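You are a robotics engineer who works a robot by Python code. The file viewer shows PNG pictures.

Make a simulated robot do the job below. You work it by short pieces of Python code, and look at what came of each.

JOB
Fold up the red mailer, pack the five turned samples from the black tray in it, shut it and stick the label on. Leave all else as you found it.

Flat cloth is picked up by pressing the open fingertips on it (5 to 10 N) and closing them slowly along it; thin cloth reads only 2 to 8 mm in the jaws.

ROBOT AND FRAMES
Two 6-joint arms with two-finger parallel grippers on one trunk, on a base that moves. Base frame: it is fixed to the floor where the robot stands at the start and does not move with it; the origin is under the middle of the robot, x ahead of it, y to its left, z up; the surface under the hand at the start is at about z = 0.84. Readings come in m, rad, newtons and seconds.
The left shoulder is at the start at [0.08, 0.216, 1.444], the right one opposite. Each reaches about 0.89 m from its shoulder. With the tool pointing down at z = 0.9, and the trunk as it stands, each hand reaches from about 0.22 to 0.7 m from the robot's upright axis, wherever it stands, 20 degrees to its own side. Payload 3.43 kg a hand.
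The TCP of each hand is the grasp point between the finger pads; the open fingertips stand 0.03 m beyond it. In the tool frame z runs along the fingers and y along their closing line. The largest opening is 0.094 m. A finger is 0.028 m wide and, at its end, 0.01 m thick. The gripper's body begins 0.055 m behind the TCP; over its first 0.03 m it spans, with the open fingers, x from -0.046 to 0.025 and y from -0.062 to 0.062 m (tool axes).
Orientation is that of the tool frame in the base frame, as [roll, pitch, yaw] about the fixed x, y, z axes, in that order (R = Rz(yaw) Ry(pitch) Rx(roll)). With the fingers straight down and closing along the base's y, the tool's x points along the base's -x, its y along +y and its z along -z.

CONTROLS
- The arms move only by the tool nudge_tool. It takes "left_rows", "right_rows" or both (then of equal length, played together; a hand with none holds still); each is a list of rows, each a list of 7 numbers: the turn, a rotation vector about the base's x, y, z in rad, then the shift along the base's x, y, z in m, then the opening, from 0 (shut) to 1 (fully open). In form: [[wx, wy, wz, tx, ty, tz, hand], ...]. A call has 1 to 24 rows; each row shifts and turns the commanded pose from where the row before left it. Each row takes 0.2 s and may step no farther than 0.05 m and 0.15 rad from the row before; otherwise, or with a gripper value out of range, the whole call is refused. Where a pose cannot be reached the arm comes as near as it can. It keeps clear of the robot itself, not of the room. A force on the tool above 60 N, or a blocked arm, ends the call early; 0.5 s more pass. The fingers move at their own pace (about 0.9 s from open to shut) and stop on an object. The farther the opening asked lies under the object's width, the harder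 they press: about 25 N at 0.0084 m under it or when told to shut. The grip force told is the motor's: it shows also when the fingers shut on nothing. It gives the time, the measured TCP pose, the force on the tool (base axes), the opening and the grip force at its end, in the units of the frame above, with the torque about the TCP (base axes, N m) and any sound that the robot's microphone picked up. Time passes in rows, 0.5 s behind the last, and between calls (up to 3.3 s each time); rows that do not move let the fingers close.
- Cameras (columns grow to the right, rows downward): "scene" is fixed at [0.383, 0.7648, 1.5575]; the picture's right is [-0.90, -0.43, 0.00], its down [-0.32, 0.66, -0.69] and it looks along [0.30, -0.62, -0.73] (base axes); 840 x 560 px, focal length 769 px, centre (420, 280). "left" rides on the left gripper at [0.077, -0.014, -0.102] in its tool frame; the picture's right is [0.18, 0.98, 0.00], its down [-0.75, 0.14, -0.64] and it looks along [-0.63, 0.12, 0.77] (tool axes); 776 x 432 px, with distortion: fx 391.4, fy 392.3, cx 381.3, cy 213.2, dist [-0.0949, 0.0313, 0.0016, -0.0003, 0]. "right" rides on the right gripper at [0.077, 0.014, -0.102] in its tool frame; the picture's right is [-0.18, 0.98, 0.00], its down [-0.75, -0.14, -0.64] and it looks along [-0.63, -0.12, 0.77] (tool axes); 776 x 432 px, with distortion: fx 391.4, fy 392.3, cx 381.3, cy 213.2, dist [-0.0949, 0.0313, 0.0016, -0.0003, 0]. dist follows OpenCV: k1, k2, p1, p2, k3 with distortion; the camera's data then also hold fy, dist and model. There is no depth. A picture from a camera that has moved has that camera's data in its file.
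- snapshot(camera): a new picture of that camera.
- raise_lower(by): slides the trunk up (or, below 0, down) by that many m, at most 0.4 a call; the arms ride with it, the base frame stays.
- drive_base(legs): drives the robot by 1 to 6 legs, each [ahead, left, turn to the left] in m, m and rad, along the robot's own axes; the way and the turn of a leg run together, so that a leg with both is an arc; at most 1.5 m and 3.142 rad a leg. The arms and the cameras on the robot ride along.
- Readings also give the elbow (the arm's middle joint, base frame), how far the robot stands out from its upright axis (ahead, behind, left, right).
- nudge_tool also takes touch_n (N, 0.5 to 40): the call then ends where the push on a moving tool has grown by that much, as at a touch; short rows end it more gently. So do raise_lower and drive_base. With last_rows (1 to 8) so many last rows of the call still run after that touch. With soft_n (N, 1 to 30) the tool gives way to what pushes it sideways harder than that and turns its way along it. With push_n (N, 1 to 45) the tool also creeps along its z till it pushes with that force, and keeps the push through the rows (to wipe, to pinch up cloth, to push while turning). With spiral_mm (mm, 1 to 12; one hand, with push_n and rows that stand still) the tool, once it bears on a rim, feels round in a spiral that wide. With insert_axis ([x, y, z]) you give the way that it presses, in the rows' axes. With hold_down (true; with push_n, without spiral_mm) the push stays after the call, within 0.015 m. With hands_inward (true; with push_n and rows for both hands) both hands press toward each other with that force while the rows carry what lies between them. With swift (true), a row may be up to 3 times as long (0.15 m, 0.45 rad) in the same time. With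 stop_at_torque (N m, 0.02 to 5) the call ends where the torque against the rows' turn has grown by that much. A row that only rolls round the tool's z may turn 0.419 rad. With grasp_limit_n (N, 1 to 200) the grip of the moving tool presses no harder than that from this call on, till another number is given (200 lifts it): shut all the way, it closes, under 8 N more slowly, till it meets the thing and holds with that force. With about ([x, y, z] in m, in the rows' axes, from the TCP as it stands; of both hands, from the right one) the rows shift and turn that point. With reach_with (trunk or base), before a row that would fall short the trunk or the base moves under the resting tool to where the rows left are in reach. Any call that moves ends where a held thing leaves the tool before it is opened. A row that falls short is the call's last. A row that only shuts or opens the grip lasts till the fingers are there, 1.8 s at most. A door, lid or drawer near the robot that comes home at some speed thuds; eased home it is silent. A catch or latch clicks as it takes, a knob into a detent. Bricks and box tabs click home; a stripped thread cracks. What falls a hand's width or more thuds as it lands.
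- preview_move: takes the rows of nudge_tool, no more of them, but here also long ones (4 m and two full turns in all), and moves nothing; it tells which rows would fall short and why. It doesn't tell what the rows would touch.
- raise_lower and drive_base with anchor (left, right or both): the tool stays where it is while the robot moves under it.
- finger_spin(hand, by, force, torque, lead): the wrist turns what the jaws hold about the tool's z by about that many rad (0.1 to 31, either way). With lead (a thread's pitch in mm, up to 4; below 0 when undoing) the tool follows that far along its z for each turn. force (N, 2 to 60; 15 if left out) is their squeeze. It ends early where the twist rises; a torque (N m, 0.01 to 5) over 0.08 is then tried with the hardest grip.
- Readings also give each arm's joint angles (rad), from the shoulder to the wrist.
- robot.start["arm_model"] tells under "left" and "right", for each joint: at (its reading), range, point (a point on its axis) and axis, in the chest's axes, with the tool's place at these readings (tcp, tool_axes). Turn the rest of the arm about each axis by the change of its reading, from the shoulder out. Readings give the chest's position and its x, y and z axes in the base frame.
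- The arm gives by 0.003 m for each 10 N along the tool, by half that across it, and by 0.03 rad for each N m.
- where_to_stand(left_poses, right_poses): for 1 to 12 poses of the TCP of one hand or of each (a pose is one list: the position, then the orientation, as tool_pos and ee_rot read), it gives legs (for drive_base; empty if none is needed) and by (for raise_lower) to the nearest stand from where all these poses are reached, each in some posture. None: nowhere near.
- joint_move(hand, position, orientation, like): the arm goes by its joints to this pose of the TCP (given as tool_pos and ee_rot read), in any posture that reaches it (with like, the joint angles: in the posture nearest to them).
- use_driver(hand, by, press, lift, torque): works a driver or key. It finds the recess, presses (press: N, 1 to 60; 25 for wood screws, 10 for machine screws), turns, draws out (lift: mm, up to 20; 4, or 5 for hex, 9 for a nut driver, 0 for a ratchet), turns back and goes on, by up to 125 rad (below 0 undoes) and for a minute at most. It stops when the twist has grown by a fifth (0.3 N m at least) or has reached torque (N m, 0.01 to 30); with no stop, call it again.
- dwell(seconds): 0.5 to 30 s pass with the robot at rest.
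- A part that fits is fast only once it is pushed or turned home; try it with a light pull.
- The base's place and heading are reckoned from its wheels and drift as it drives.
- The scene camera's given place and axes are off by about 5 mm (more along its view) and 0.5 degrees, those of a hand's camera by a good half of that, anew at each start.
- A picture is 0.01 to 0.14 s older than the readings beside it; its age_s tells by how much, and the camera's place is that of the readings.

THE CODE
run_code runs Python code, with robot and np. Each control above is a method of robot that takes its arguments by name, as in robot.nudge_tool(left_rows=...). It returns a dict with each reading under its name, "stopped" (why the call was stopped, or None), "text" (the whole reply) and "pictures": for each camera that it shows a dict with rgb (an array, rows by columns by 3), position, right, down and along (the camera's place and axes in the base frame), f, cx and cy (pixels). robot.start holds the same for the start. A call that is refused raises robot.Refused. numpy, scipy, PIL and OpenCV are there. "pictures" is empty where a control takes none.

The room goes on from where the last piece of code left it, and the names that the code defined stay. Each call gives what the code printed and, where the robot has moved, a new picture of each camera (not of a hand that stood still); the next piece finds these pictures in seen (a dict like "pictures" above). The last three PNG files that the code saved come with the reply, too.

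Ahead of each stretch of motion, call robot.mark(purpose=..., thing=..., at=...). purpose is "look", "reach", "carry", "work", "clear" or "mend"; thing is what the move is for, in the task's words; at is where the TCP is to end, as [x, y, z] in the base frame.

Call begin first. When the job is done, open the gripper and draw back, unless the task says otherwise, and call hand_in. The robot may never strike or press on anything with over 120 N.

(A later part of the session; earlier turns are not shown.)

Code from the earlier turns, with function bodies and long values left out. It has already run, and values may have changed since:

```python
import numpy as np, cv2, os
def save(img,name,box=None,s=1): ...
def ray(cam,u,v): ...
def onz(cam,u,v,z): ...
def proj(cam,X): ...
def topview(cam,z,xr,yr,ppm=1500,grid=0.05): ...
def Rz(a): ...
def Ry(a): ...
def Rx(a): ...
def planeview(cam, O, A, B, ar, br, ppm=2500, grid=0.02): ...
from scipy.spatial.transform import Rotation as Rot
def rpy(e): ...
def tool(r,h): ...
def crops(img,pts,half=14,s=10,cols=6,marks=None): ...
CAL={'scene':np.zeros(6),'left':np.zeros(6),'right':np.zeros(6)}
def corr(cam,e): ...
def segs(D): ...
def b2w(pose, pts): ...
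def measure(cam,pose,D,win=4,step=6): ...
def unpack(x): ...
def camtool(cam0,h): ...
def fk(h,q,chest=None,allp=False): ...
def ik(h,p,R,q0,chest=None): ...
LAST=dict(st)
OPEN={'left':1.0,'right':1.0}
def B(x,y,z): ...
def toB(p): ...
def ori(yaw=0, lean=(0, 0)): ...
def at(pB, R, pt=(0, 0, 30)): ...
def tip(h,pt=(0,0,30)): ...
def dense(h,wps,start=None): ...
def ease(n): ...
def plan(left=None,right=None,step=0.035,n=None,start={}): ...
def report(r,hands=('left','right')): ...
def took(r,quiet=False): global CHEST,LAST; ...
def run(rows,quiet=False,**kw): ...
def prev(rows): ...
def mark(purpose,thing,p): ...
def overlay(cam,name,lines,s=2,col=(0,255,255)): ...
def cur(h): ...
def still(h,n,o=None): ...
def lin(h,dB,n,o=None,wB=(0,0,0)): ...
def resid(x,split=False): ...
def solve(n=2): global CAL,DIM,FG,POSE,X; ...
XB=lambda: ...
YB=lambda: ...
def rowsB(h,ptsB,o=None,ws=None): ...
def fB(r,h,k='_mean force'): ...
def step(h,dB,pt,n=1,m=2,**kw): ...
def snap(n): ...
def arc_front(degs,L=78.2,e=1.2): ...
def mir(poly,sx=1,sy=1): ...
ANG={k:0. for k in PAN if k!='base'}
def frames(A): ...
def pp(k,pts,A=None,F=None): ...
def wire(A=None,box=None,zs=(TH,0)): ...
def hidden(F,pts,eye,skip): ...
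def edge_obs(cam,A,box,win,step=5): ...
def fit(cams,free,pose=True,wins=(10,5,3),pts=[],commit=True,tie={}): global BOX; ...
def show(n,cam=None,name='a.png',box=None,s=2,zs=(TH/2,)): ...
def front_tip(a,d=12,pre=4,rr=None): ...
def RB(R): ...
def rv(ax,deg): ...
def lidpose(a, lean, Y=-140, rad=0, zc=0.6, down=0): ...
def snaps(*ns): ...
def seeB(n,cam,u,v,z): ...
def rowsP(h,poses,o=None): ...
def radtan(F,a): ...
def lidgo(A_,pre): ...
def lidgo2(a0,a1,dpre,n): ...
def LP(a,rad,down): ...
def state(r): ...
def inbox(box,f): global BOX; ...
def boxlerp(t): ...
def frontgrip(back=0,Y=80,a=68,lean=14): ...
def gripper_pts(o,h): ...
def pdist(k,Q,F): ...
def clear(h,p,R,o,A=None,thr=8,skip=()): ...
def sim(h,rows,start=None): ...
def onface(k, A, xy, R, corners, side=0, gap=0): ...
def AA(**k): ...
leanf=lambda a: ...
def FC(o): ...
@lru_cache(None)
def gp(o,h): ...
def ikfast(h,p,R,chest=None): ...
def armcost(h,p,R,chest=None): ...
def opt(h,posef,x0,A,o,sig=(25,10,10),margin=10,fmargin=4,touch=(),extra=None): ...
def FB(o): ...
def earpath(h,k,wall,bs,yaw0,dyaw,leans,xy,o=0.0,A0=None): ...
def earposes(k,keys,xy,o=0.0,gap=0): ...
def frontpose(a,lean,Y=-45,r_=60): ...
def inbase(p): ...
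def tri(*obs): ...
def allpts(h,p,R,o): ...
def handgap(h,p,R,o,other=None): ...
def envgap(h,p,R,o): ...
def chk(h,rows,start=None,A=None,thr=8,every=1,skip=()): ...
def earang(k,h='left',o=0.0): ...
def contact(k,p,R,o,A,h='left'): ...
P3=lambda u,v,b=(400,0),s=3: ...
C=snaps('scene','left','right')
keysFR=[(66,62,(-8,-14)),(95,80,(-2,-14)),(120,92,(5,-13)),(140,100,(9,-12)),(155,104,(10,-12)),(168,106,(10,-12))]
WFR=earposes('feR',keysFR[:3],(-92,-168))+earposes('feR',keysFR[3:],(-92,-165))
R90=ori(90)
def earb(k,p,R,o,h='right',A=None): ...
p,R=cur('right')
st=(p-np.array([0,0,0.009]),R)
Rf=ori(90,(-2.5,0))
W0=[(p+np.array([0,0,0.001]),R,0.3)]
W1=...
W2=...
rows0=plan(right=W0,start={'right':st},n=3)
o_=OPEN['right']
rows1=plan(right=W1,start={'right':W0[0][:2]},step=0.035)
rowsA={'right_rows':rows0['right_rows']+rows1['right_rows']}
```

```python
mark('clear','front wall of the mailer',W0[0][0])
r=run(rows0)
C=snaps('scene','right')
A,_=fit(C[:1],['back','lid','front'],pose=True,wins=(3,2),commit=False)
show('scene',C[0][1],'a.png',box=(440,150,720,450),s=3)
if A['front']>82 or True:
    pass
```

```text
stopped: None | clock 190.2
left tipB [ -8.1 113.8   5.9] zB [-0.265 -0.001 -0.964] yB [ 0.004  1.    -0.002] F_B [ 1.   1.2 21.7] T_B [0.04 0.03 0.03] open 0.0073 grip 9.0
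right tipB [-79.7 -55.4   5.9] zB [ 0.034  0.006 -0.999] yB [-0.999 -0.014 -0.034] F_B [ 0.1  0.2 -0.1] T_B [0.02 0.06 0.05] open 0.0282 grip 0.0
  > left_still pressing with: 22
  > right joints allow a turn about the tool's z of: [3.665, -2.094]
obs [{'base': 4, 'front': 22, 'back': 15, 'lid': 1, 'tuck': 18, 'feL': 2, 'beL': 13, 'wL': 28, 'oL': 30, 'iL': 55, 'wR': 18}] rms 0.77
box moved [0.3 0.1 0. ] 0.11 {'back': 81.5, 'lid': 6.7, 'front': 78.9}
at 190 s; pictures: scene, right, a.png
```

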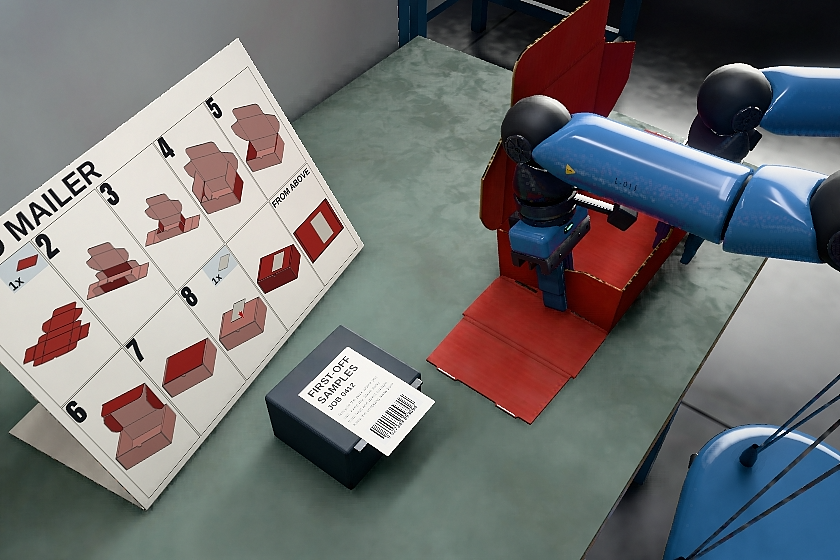

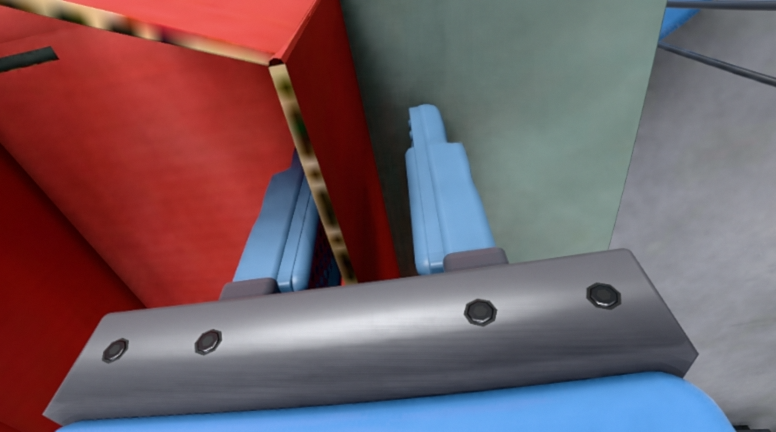

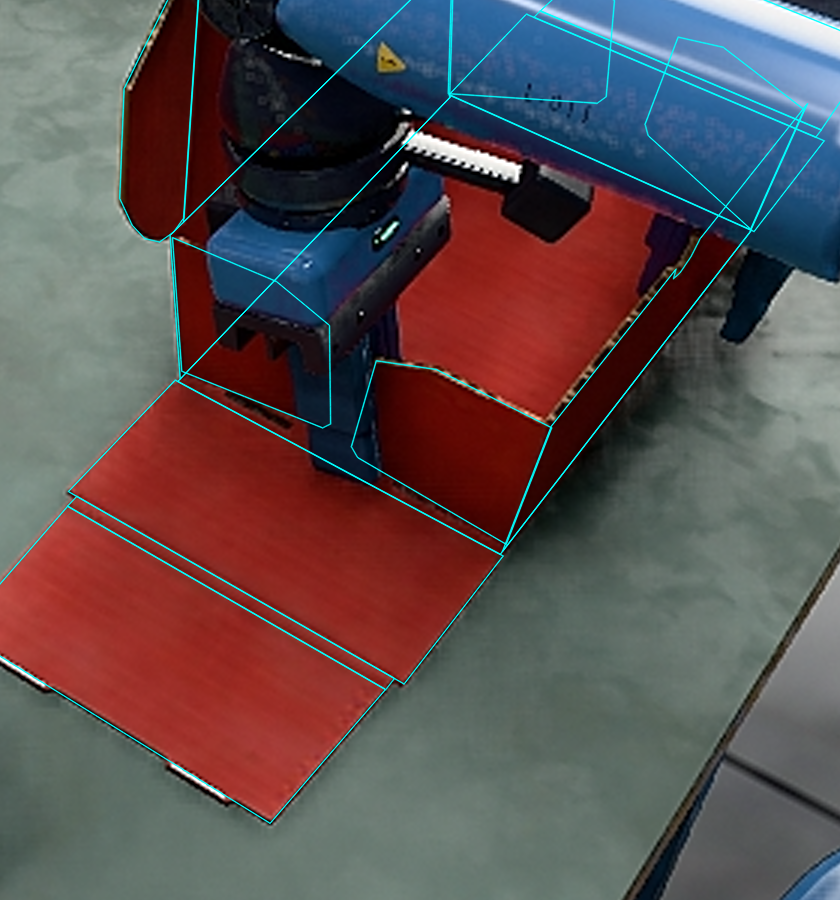

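```python
ANG.update(front=87,back=81.5,lid=6.7)
rows1=plan(right=W1,step=0.035)
mark('reach','both right ears of the mailer',W1[-1][0])
r=run(rows1)
if not r['stopped']:
    rows2=plan(right=W2,step=0.012)
    print(len(rows2['right_rows']))
    mark('work','crease both right ears further in',W2[-1][0])
    r=run(rows2)
C=snaps('scene','right')
p,R=cur('right'); print(earb('feR',p,R,0.99),earb('beR',p,R,0.99))
ANG.update(feR=163,beR=163)
A,_=fit(C[:1],['back','lid'],pose=True,wins=(3,2),commit=True)
show('scene',C[0][1],'a.png',box=(440,150,720,450),s=3)
show('right',C[1][1],'b.png',s=1)
```

```text
stopped: None | clock 192.7
left tipB [ -8.4 113.7   5.6] zB [-0.266 -0.001 -0.964] yB [ 0.004  1.    -0.002] F_B [-1.6  1.1 22. ] T_B [-0.   -0.38 -0.01] open 0.0073 grip 9.7
right tipB [   2.5 -169.    22.4] zB [ 0.002 -0.006 -1.   ] yB [-1.     0.001 -0.002] F_B [ 0.2 -0.1 -0.4] T_B [-0.01  0.01  0.  ] open 0.0402 grip 0.1
  > left_still pressing with: 22
  > right joints allow a turn about the tool's z of: [4.189, -1.745]
11
stopped: None | clock 195.3
left tipB [ -8.  113.7   5.9] zB [-0.265 -0.    -0.964] yB [ 0.004  1.    -0.002] F_B [-0.8  0.6 22.4] T_B [-0.   -0.35 -0.02] open 0.0073 grip 9.6
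right tipB [  0.8 -67.    6.2] zB [ 0.003  0.002 -1.   ] yB [-1.     0.003 -0.003] F_B [-0.7 -0.5  0.4] T_B [ 0.03 -0.03  0.02] open 0.0937 grip 0.0
  > left_still pressing with: 22
  > right joints allow a turn about the tool's z of: [3.84, -1.92]
(165.5, [-108.0, -179.0]) (164.0, [107.0, -179.0])
obs [{'base': 42, 'front': 42, 'back': 15, 'tuck': 18, 'feL': 1, 'beL': 13, 'wL': 28, 'oL': 30, 'iL': 55, 'wR': 12}] rms 0.91
box moved [0.  0.1 0. ] 0.04 {'back': 81.0, 'lid': 7.3}
at 195 s; pictures: scene, right, a.png, b.png
```

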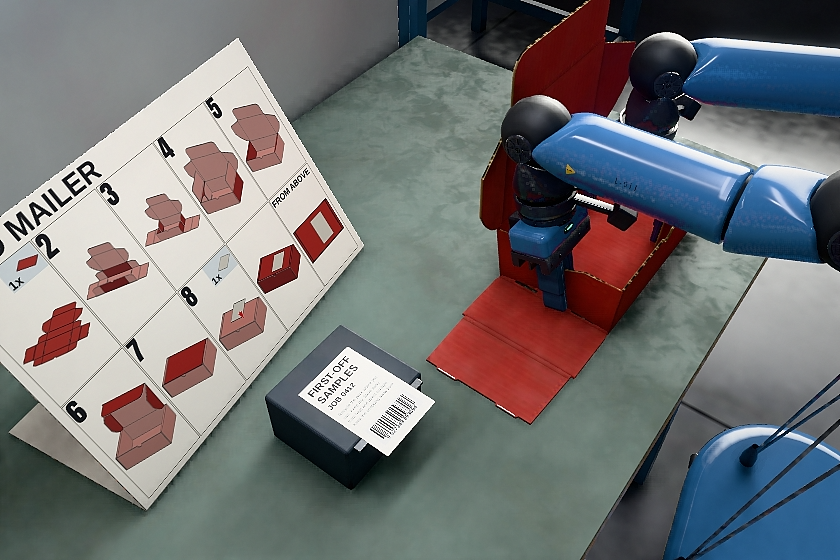

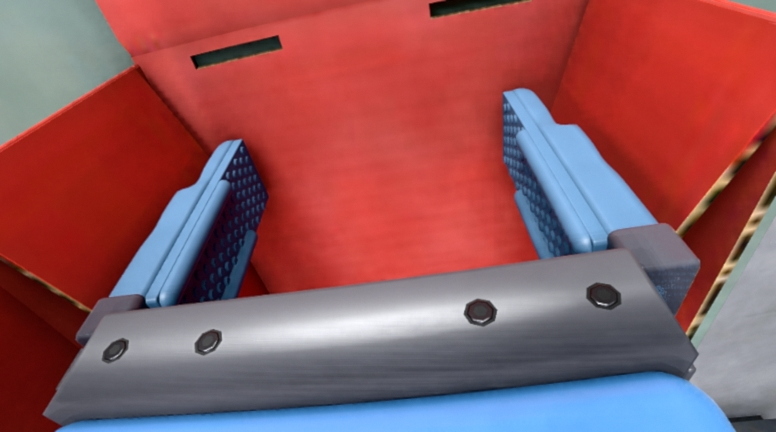

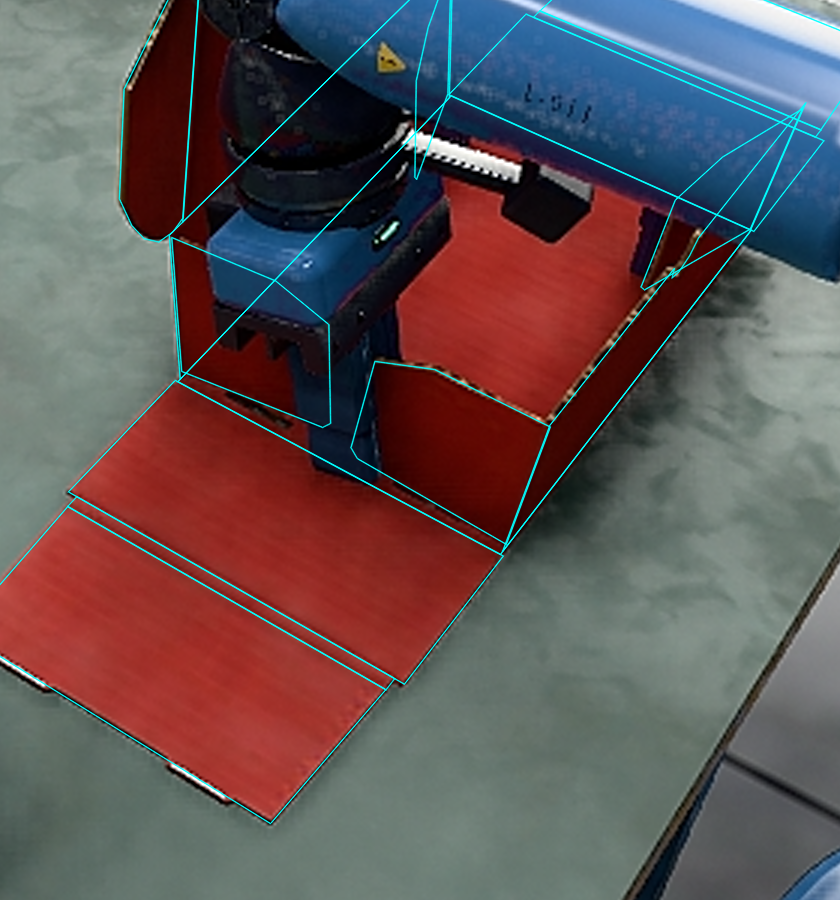

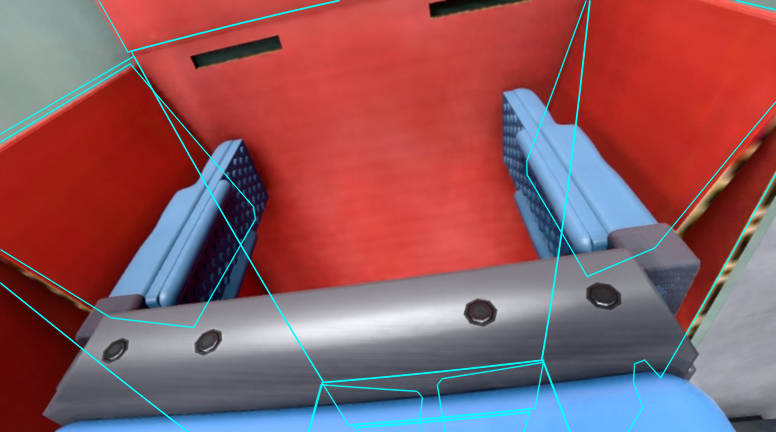

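```python
cam=corr(C[1][1],CAL['right'])
print(CAL)
save(C[1][1]['rgb'],'a.png',box=(100,0,620,110),s=3)
for nm,uv in dict(s1a=(192,56),s1b=(279,36),s1c=(282,50),s1d=(196,69),s2a=(430,3),s2d=(430,17),corner=(137,66)).items():
    print(nm,seeB('right',C[1][1],*uv,3))
print(LAST['right_tool_pos'],C[1][1].get('age_s'))
p,R=tool(LAST,'right'); p2,R2=fk('right',LAST['right_joint angles']); print((p-p2)*1000,np.degrees(Rot.from_matrix(R2@R.T).as_rotvec()))
```

```text
{'scene': array([ 0.0032, -0.0022, -0.    , -0.012 , -0.0035, -0.0035]), 'left': array([-0.0033,  0.0026,  0.0108, -0.0034, -0.0025, -0.0018]), 'right': array([ 0.0029,  0.0015,  0.004 ,  0.0029, -0.0009,  0.0027])}
s1a [  55.4 -111.8    3. ]
s1b [  23.8 -111.6    3. ]
s1c [  24.4 -107.     3. ]
s1d [  56.2 -107.3    3. ]
s2a [ -26. -112.    3.]
s2d [ -25.5 -107.8    3. ]
corner [  76.4 -113.     3. ]
[0.4714, -0.0477, 0.876] 0.129
[-0.2707 -1.0694 -0.3671] [-0.0123 -0.0609 -0.0338]
at 195 s; pictures: a.png
```

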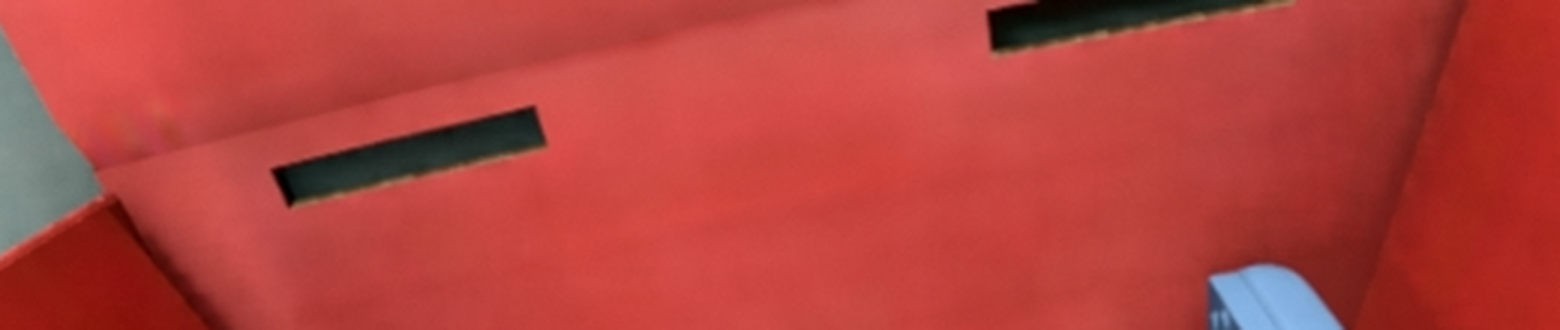

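```python
CMD={}
def go(h,W,start=None,step=0.03,n=None,**kw):
    st=start or CMD.get(h)
    rows=plan(**{h:W},start={h:st} if st is not None else {},step=step,n=n)
    r=run(rows,**kw)
    CMD[h]=W[-1][:2] if not r['stopped'] else None
    return r
W=[(*at((2,-88,20),R90),0.8),(*at((2,-108,38),R90),0.58),(*at((3,-129,58),ori(86)),0.42),(*at((9,-135,88),ori(66)),0.2),(*at((27,-124,93),ori(28)),0.0),(*at((38,-117,89),ori(0)),0.0)]
ANG.update(feR=84,beR=84)
rows=plan(right=W,step=0.04)
chk('right',rows,None,thr=6)
prev(rows)
mark('reach','top edge of the back-right ear',W[-1][0])
r=go('right',W,step=0.04)
C=snaps('scene','right')
A,_=fit(C[:1],['back','lid','wR'],pose=True,wins=(3,2),commit=True)
show('scene',C[0][1],'a.png',box=(500,0,780,300),s=3)
show('right',C[1][1],'b.png',s=2)
```

```text
0 [  2. -78.  13.] 0.9 {} hand 93.1 env (372, 306) D0.553 q6 1.66 q7 -0.99 el 1.48
1 [   2. -100.   31.] 0.67 {'finger+1/feR': 2.8, 'finger-1/beR': 2.9} hand 114.8 env (395, 322) D0.534 q6 1.73 q7 -1.03 el 1.58
2 [   3. -128.   57.] 0.43 {'finger+1/feR': -1.4, 'finger-1/beR': -1.5} hand 142.9 env (425, 345) D0.507 q6 1.82 q7 -1.03 el 1.70
3 [   5. -133.   72.] 0.35 {'finger+1/feR': -0.1, 'finger-1/beR': -0.8} hand 145.6 env (430, 346) D0.497 q6 1.87 q7 -0.92 el 1.74
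4 [   7. -135.   83.] 0.27 {} hand 147.4 env (433, 347) D0.492 q6 1.90 q7 -0.80 el 1.76
5 [   9. -135.   88.] 0.19 {} hand 148.1 env (434, 346) D0.491 q6 1.91 q7 -0.68 el 1.77
6 [  12. -134.   90.] 0.16 {} hand 148.2 env (434, 346) D0.492 q6 1.92 q7 -0.56 el 1.76
7 [  15. -132.   91.] 0.12 {} hand 145.7 env (431, 343) D0.495 q6 1.92 q7 -0.43 el 1.75
8 [  19. -129.   92.] 0.08 {} hand 140.5 env (426, 337) D0.498 q6 1.92 q7 -0.30 el 1.74
9 [  23. -127.   93.] 0.04 {} hand 136.7 env (422, 331) D0.501 q6 1.91 q7 -0.18 el 1.72
10 [  26. -124.   93.] 0.01 {} hand 134.4 env (419, 326) D0.505 q6 1.91 q7 -0.05 el 1.71
11 [  29. -122.   93.] 0.0 {'body/wR': 5.2} hand 132.1 env (418, 323) D0.508 q6 1.91 q7 0.07 el 1.69
12 [  32. -121.   92.] 0.0 {'body/wR': 2.2} hand 130.2 env (417, 320) D0.511 q6 1.90 q7 0.20 el 1.68
13 [  35. -119.   91.] 0.0 {'body/wR': 0.1} hand 130.0 env (416, 314) D0.514 q6 1.89 q7 0.32 el 1.66
14 [  37. -118.   90.] 0.0 {'body/wR': -0.9} hand 130.9 env (417, 310) D0.517 q6 1.89 q7 0.42 el 1.65
15 [  38. -117.   89.] 0.0 {'body/lid': 5.2, 'body/wR': -1.2} hand 131.0 env (416, 309) D0.518 q6 1.89 q7 0.46 el 1.65
preview: every row is in reach
stopped: None | clock 198.9
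left tipB [ -8.  113.6   5.9] zB [-0.265 -0.    -0.964] yB [ 0.005  1.    -0.002] F_B [-0.6  0.4 23.6] T_B [ 0.02 -0.23  0.03] open 0.0073 grip 9.5
right tipB [  36.6 -116.8   90. ] zB [ 0.     0.005 -1.   ] yB [-0.001  1.     0.005] F_B [ 0.4 -0.3  0. ] T_B [ 0.04 -0.01 -0.01] open 0.0 grip 19.3
  > left_still pressing with: 22
  > right joints allow a turn about the tool's z of: [2.443, -3.316]
obs [{'base': 40, 'front': 40, 'back': 15, 'tuck': 18, 'feL': 1, 'beL': 13, 'wL': 28, 'oL': 30, 'iL': 55, 'wR': 4}] rms 0.91
box moved [-0.1  0.   0. ] -0.03 {'back': 80.7, 'lid': 7.7, 'wR': 11.2}
at 199 s; pictures: scene, right, a.png, b.png
```

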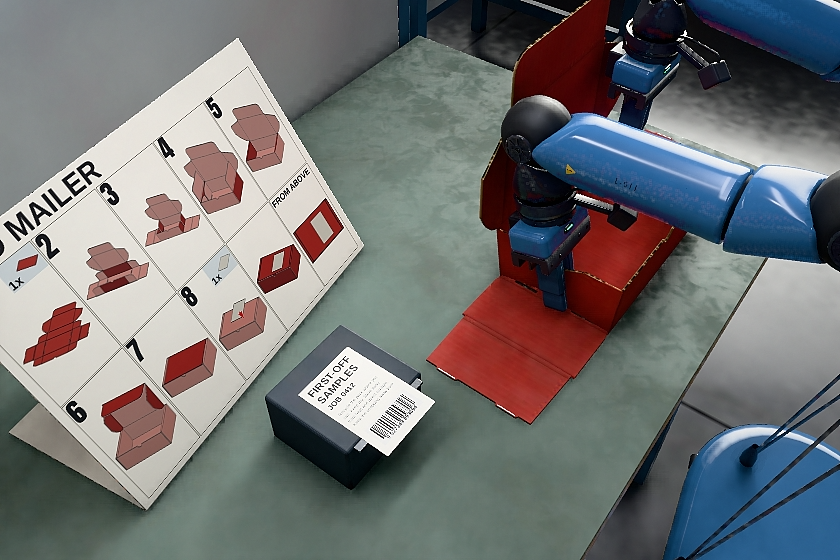

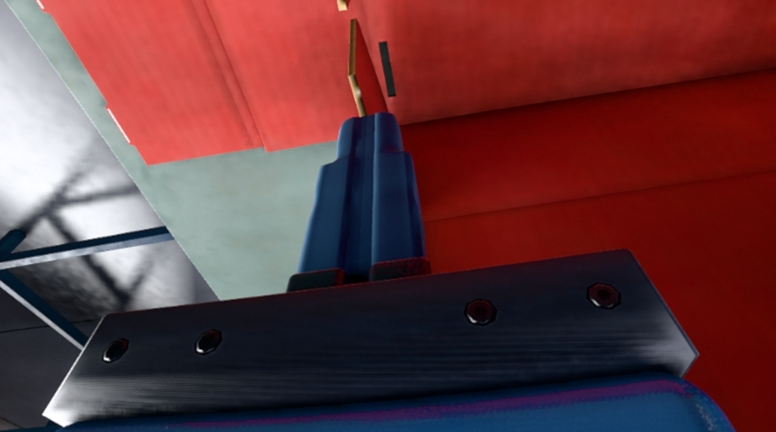

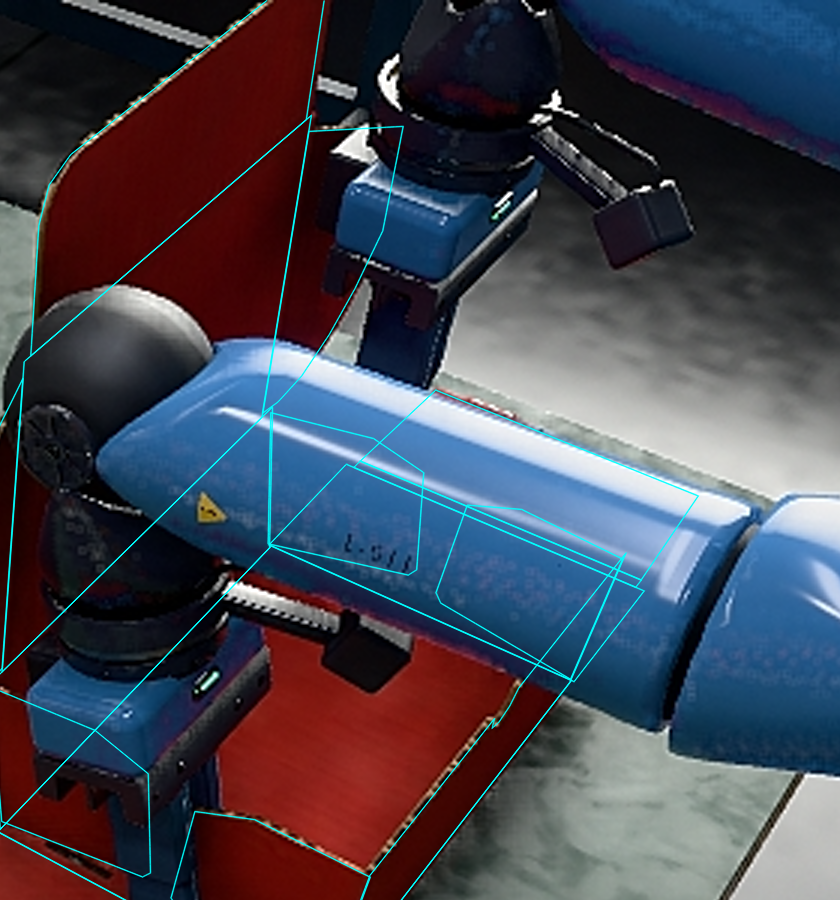

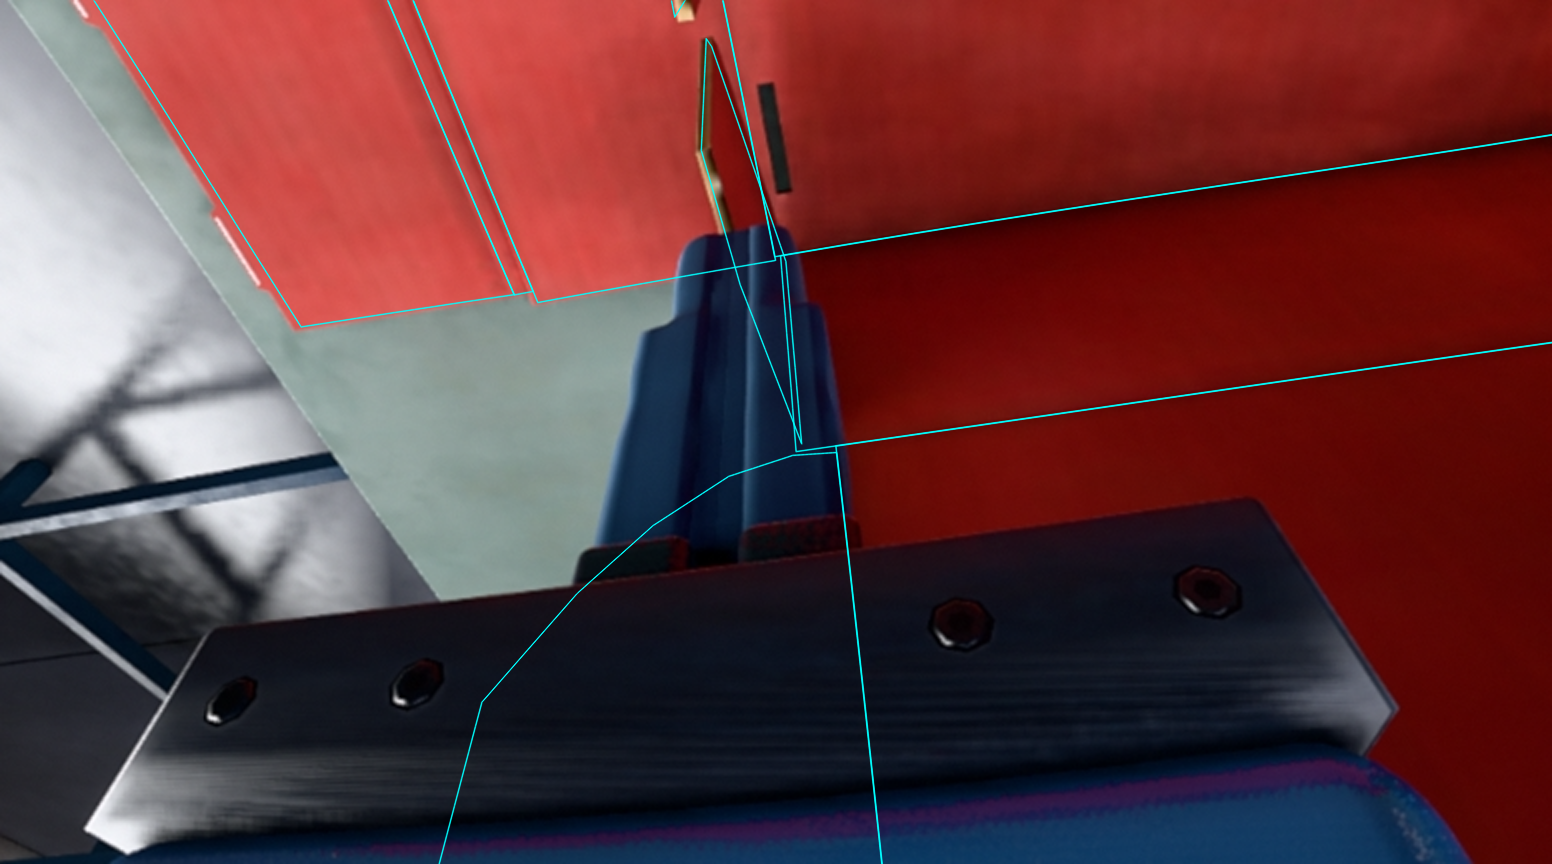

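```python
W=[(*at((39,-119,80.5),ori(0)),0.0),(*at((35,-119.5,77),ori(0)),0.0),(*at((28,-119.5,72.5),ori(0)),0.0)]
mark('work','draw the back wall upright by its right ear',W[-1][0])
r=go('right',W,n=6)
ANG.update(back=85,lid=2)
C=snaps('scene','right')
A,_=fit(C[:1],['back','lid'],pose=True,wins=(6,3,2),commit=True)
show('scene',C[0][1],'a.png',box=(440,100,720,400),s=3)
```

```text
stopped: None | clock 200.5
left tipB [ -7.6 113.4   5.9] zB [-0.261  0.002 -0.965] yB [ 0.01   1.    -0.001] F_B [-1.   0.6 22.3] T_B [-0.05 -0.19 -0.05] open 0.0073 grip 9.1
right tipB [  31.8 -118.5   79.4] zB [ 0.023  0.011 -1.   ] yB [-0.002  1.     0.011] F_B [ 7.5  0.7 12.8] T_B [ 0.03 -0.28  0.02] open 0.0 grip 19.6
  > left_still pressing with: 22
  > right joints allow a turn about the tool's z of: [2.443, -3.316]
obs [{'base': 39, 'front': 41, 'back': 15, 'tuck': 18, 'feL': 1, 'beL': 13, 'wL': 28, 'oL': 30, 'iL': 55, 'wR': 7}] rms 0.94
box moved [-0.5 -0.   0. ] -0.24 {'back': 81.7, 'lid': 6.4}
at 201 s; pictures: scene, right, a.png
```

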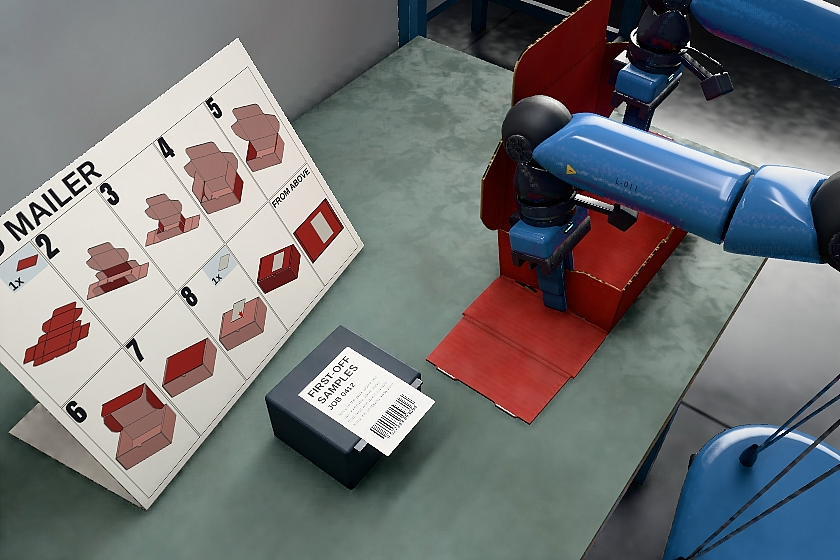

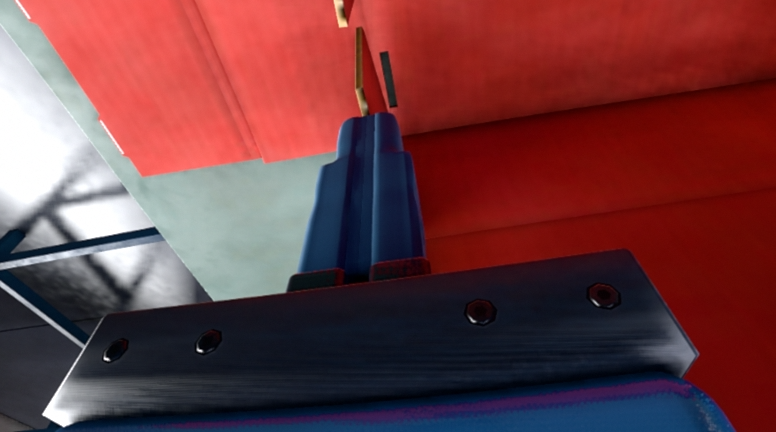

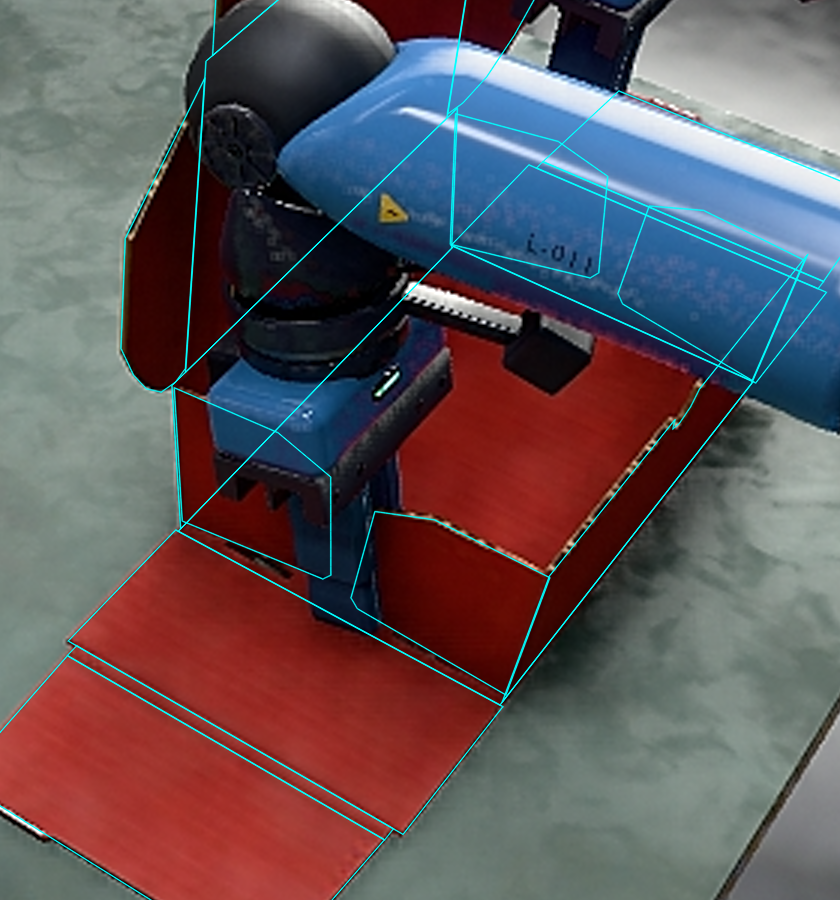

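```python
W=[(*at((21.5,-119.5,67),ori(0)),0.0)]
mark('work','draw the back wall upright by its right ear',W[-1][0])
r=go('right',W,n=4)
ANG.update(back=85,lid=2)
C=snaps('scene','right')
A,_=fit(C[:1],['back','lid'],pose=True,wins=(6,3,2),commit=True)
show('scene',C[0][1],'a.png',box=(440,100,720,400),s=3)
show('right',C[1][1],'b.png',s=1)
```

```text
stopped: None | clock 201.8
left tipB [ -8.1 113.6   5.6] zB [-0.26   0.002 -0.966] yB [0.007 1.    0.   ] F_B [-1.2  0.4 22.9] T_B [-0.06 -0.29 -0.13] open 0.0073 grip 9.9
right tipB [  27.  -118.7   77.5] zB [ 0.028  0.012 -1.   ] yB [-0.003  1.     0.012] F_B [ 7.  -0.3 15.7] T_B [-0.01 -0.35 -0.05] open 0.0 grip 19.6
  > left_still pressing with: 22
  > right joints allow a turn about the tool's z of: [2.443, -3.491]
obs [{'base': 40, 'front': 42, 'back': 16, 'tuck': 19, 'feL': 1, 'beL': 13, 'wL': 28, 'oL': 30, 'iL': 55, 'wR': 7}] rms 0.95
box moved [-0.7  0.   0. ] -0.35 {'back': 85.3, 'lid': 1.1}
at 202 s; pictures: scene, right, a.png, b.png
```

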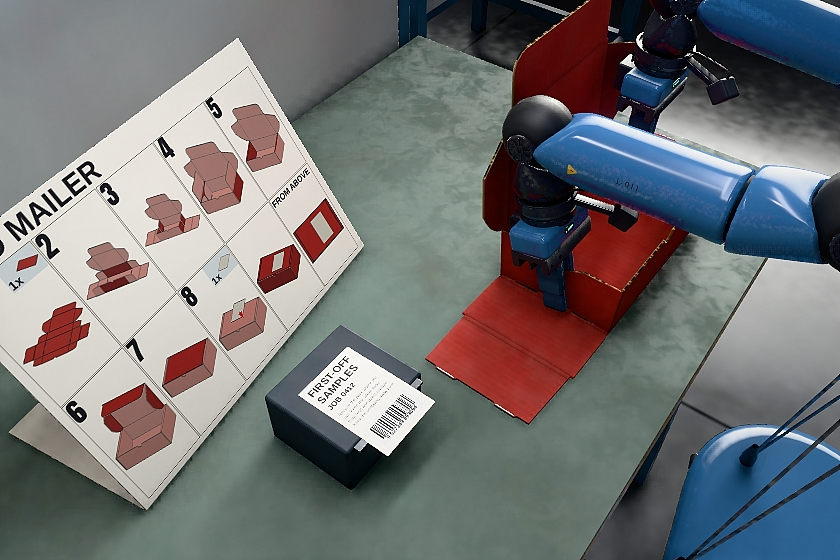

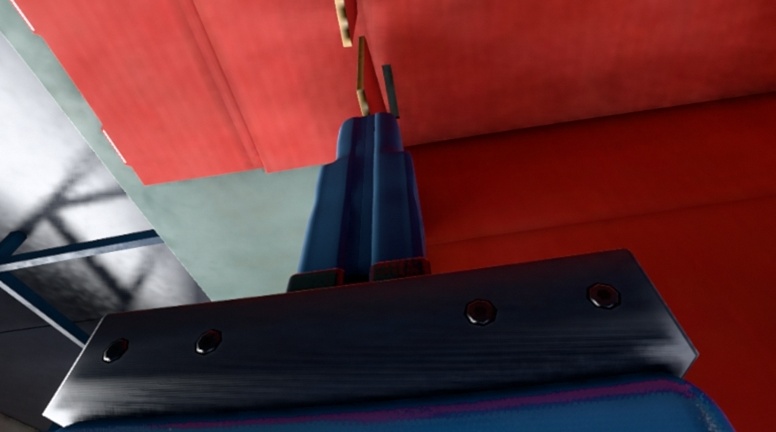

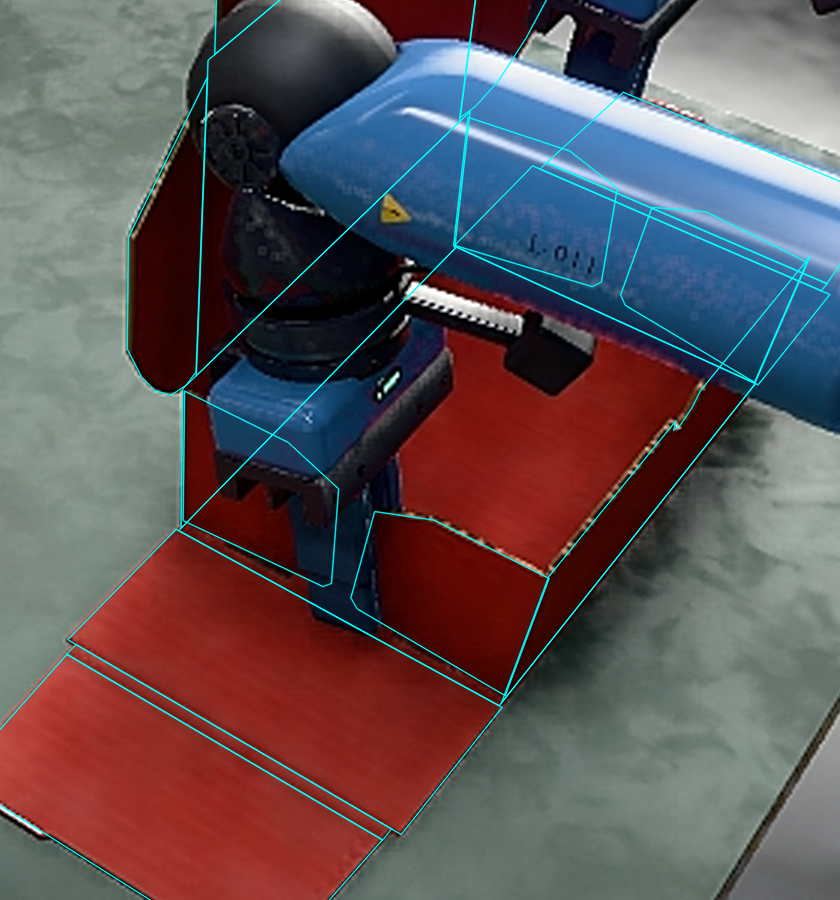

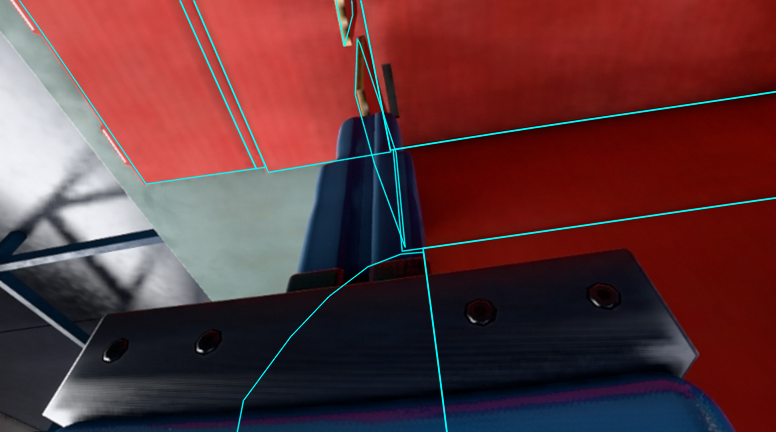

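```python
r=go('right',[(*at((18.5,-119.5,65),ori(0)),0.0)],n=2)
ANG.update(back=87,lid=-1.5)
C=snaps('scene')
A,_=fit(C[:1],['back','lid'],pose=True,wins=(4,3,2),commit=True)
# table's right edge in box coordinates, and the approach
for q in [(0.252,-0.239),(0.598,-0.31)]: print(toB([*q,0.84]).round())
Rl=ori(0,(0,-2.5))
def PO(o,s): return (0,s*47*o,30)   # inner bottom edge of a pad; s=+1: the finger on the +Y side at yaw 0
for o in(0.5,1.0):
    p,R=at((0,-283,2),Rl,PO(o,-1)); print(toB(p).round(),clear('right',p,R,o,thr=10),ikfast('right',p,R))
```

```text
stopped: None | clock 202.9
left tipB [ -8.4 113.6   5.3] zB [-0.26  -0.001 -0.966] yB [ 0.001  1.    -0.001] F_B [-1.3 -0.8 23. ] T_B [-0.06 -0.3  -0.12] open 0.0073 grip 9.6
right tipB [  24.5 -117.6   74.9] zB [ 0.029  0.009 -1.   ] yB [-0.001  1.     0.009] F_B [ 8.3  0.7 15.2] T_B [ 0.03 -0.46  0.01] open 0.0 grip 19.9
  > left_still pressing with: 22
  > right joints allow a turn about the tool's z of: [2.443, -3.491]
obs [{'base': 41, 'front': 41, 'back': 16, 'tuck': 19, 'feL': 1, 'beL': 13, 'wL': 28, 'oL': 30, 'iL': 55, 'wR': 6}] rms 0.95
box moved [-0.1  0.   0. ] -0.06 {'back': 88.1, 'lid': -3.2}
[-171. -301.    0.]
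[ 182. -297.    0.]
[  -0. -261.   33.] {'finger+1/table': 4.1, 'finger+1/iR': 1.1, 'finger-1/table': 1.6, 'finger-1/iR': 2.4} {'D': np.float64(0.5072713887074387), 'el': np.float64(1.6947813601331094), 'q5': np.float64(0.042854813729624956), 'q6': np.float64(1.6710104855282577), 'q7': np.float64(0.1371900286788117), 'az': np.float64(-0.08103166688255196), 'up': np.float64(-1.4872551949905868)}
[  -0. -237.   34.] {'finger+1/oR': 3.1, 'finger+1/sR': 6.9, 'finger-1/table': 1.6, 'finger-1/iR': 2.4} {'D': np.float64(0.5092336616013465), 'el': np.float64(1.686177534707762), 'q5': np.float64(0.04254616371520359), 'q6': np.float64(1.6702733379610764), 'q7': np.float64(0.2029639436247346), 'az': np.float64(-0.0152545394312948), 'up': np.float64(-1.4765931022759176)}
at 203 s; pictures: scene, right
```

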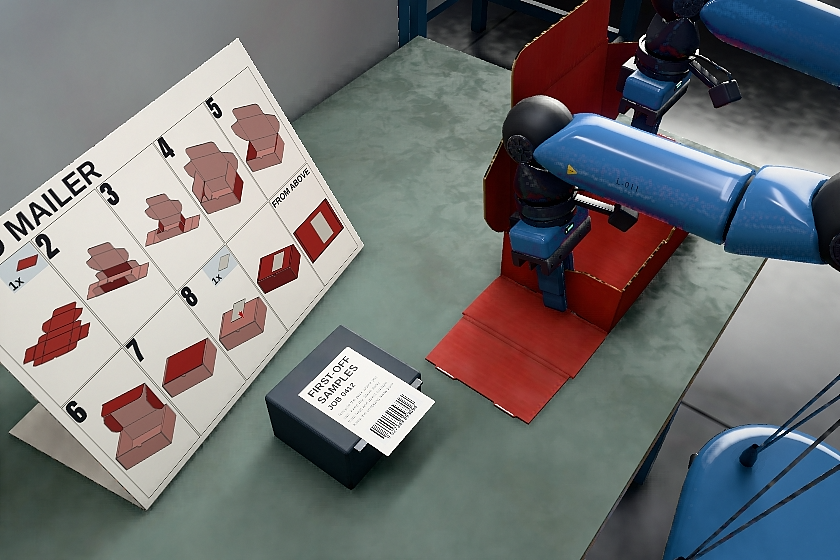

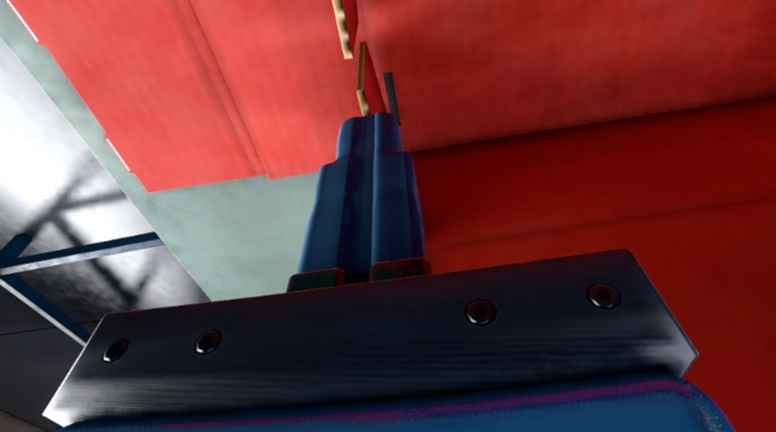

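```python
Rl=ori(0,(0,-3.5))
W=[(*at((32,-119,79),ori(0)),0.0),(*at((42,-130,92),ori(0)),0.0),(*at((58,-158,95),ori(0,(0,-1))),0.15),(*at((40,-200,88),ori(0,(0,-2))),0.6),(*at((8,-228,45),Rl),1.0),(*at((0,-284,9),Rl,PO(1,-1)),1.0)]
rows=plan(right=W,start={'right':CMD['right']},step=0.03)
chk('right',rows,CMD['right'],thr=7)
mark('reach','free edge of the right side panel',W[-1][0])
r=go('right',W,step=0.03)
ANG.update(back=87.3,lid=-2.3,wR=8)
C=snaps('scene','right')
A,_=fit(C[:1],['back','lid','wR'],pose=True,wins=(4,3,2),commit=True)
show('scene',C[0][1],'a.png',box=(500,0,780,300),s=3)
show('right',C[1][1],'b.png',s=2)
```

```text
0 [  26. -119.   72.] 0.0 {'finger+1/beR': -1.3, 'finger-1/beR': -1.3, 'body/wR': 5.1} hand 129.1 env (414, 319) D0.517 q6 1.85 q7 0.49 el 1.65
1 [  37. -123.   87.] 0.0 {'body/lid': 2.2, 'body/wR': -1.2} hand 136.1 env (422, 316) D0.515 q6 1.88 q7 0.47 el 1.66
2 [  51. -143.   94.] 0.07 {'finger-1/wR': 6.1, 'body/wR': -1.2} hand 157.9 env (444, 325) D0.514 q6 1.90 q7 0.41 el 1.67
3 [  58. -167.   95.] 0.24 {'finger+1/wR': -0.4, 'finger-1/wR': 3.9, 'body/wR': -1.2} hand 183.2 env (469, 343) D0.511 q6 1.90 q7 0.35 el 1.68
4 [  46. -192.   91.] 0.49 {'body/wR': -0.0} hand 207.7 env (493, 371) D0.497 q6 1.90 q7 0.30 el 1.74
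5 [  32. -208.   82.] 0.7 {} hand 223.3 env (503, 394) D0.486 q6 1.89 q7 0.27 el 1.78
6 [  17. -221.   62.] 0.87 {} hand 228.2 env (507, 413) D0.484 q6 1.84 q7 0.24 el 1.79
7 [   6. -230.   40.] 1.0 {} hand 231.9 env (510, 421) D0.489 q6 1.77 q7 0.21 el 1.77
8 [   1. -235.   21.] 1.0 {} hand 237.3 env (515, 428) D0.498 q6 1.72 q7 0.20 el 1.74
9 [   0. -237.   12.] 1.0 {} hand 239.2 env (517, 430) D0.503 q6 1.69 q7 0.19 el 1.71
stopped: None | clock 205.5
left tipB [ -8.2 113.4   5.6] zB [-0.263 -0.002 -0.965] yB [-0.004  1.    -0.001] F_B [ 1.5  0.4 22.1] T_B [-0.01  0.23  0.01] open 0.0073 grip 9.3
right tipB [  -0.7 -237.6   12.2] zB [ 0.002  0.066 -0.998] yB [-0.007  0.998  0.066] F_B [ 0.5  0.  -0.1] T_B [-0.02 -0.01  0.02] open 0.094 grip 0.0
  > left_still pressing with: 22
  > right joints allow a turn about the tool's z of: [2.793, -3.142]
obs [{'base': 38, 'front': 37, 'back': 14, 'tuck': 19, 'feL': 1, 'beL': 13, 'wL': 28, 'oL': 30, 'iL': 55, 'wR': 19}] rms 0.88
box moved [-0.1 -0.   0. ] -0.02 {'back': 89.0, 'lid': -5.1, 'wR': 8.3}
at 206 s; pictures: scene, right, a.png, b.png
```

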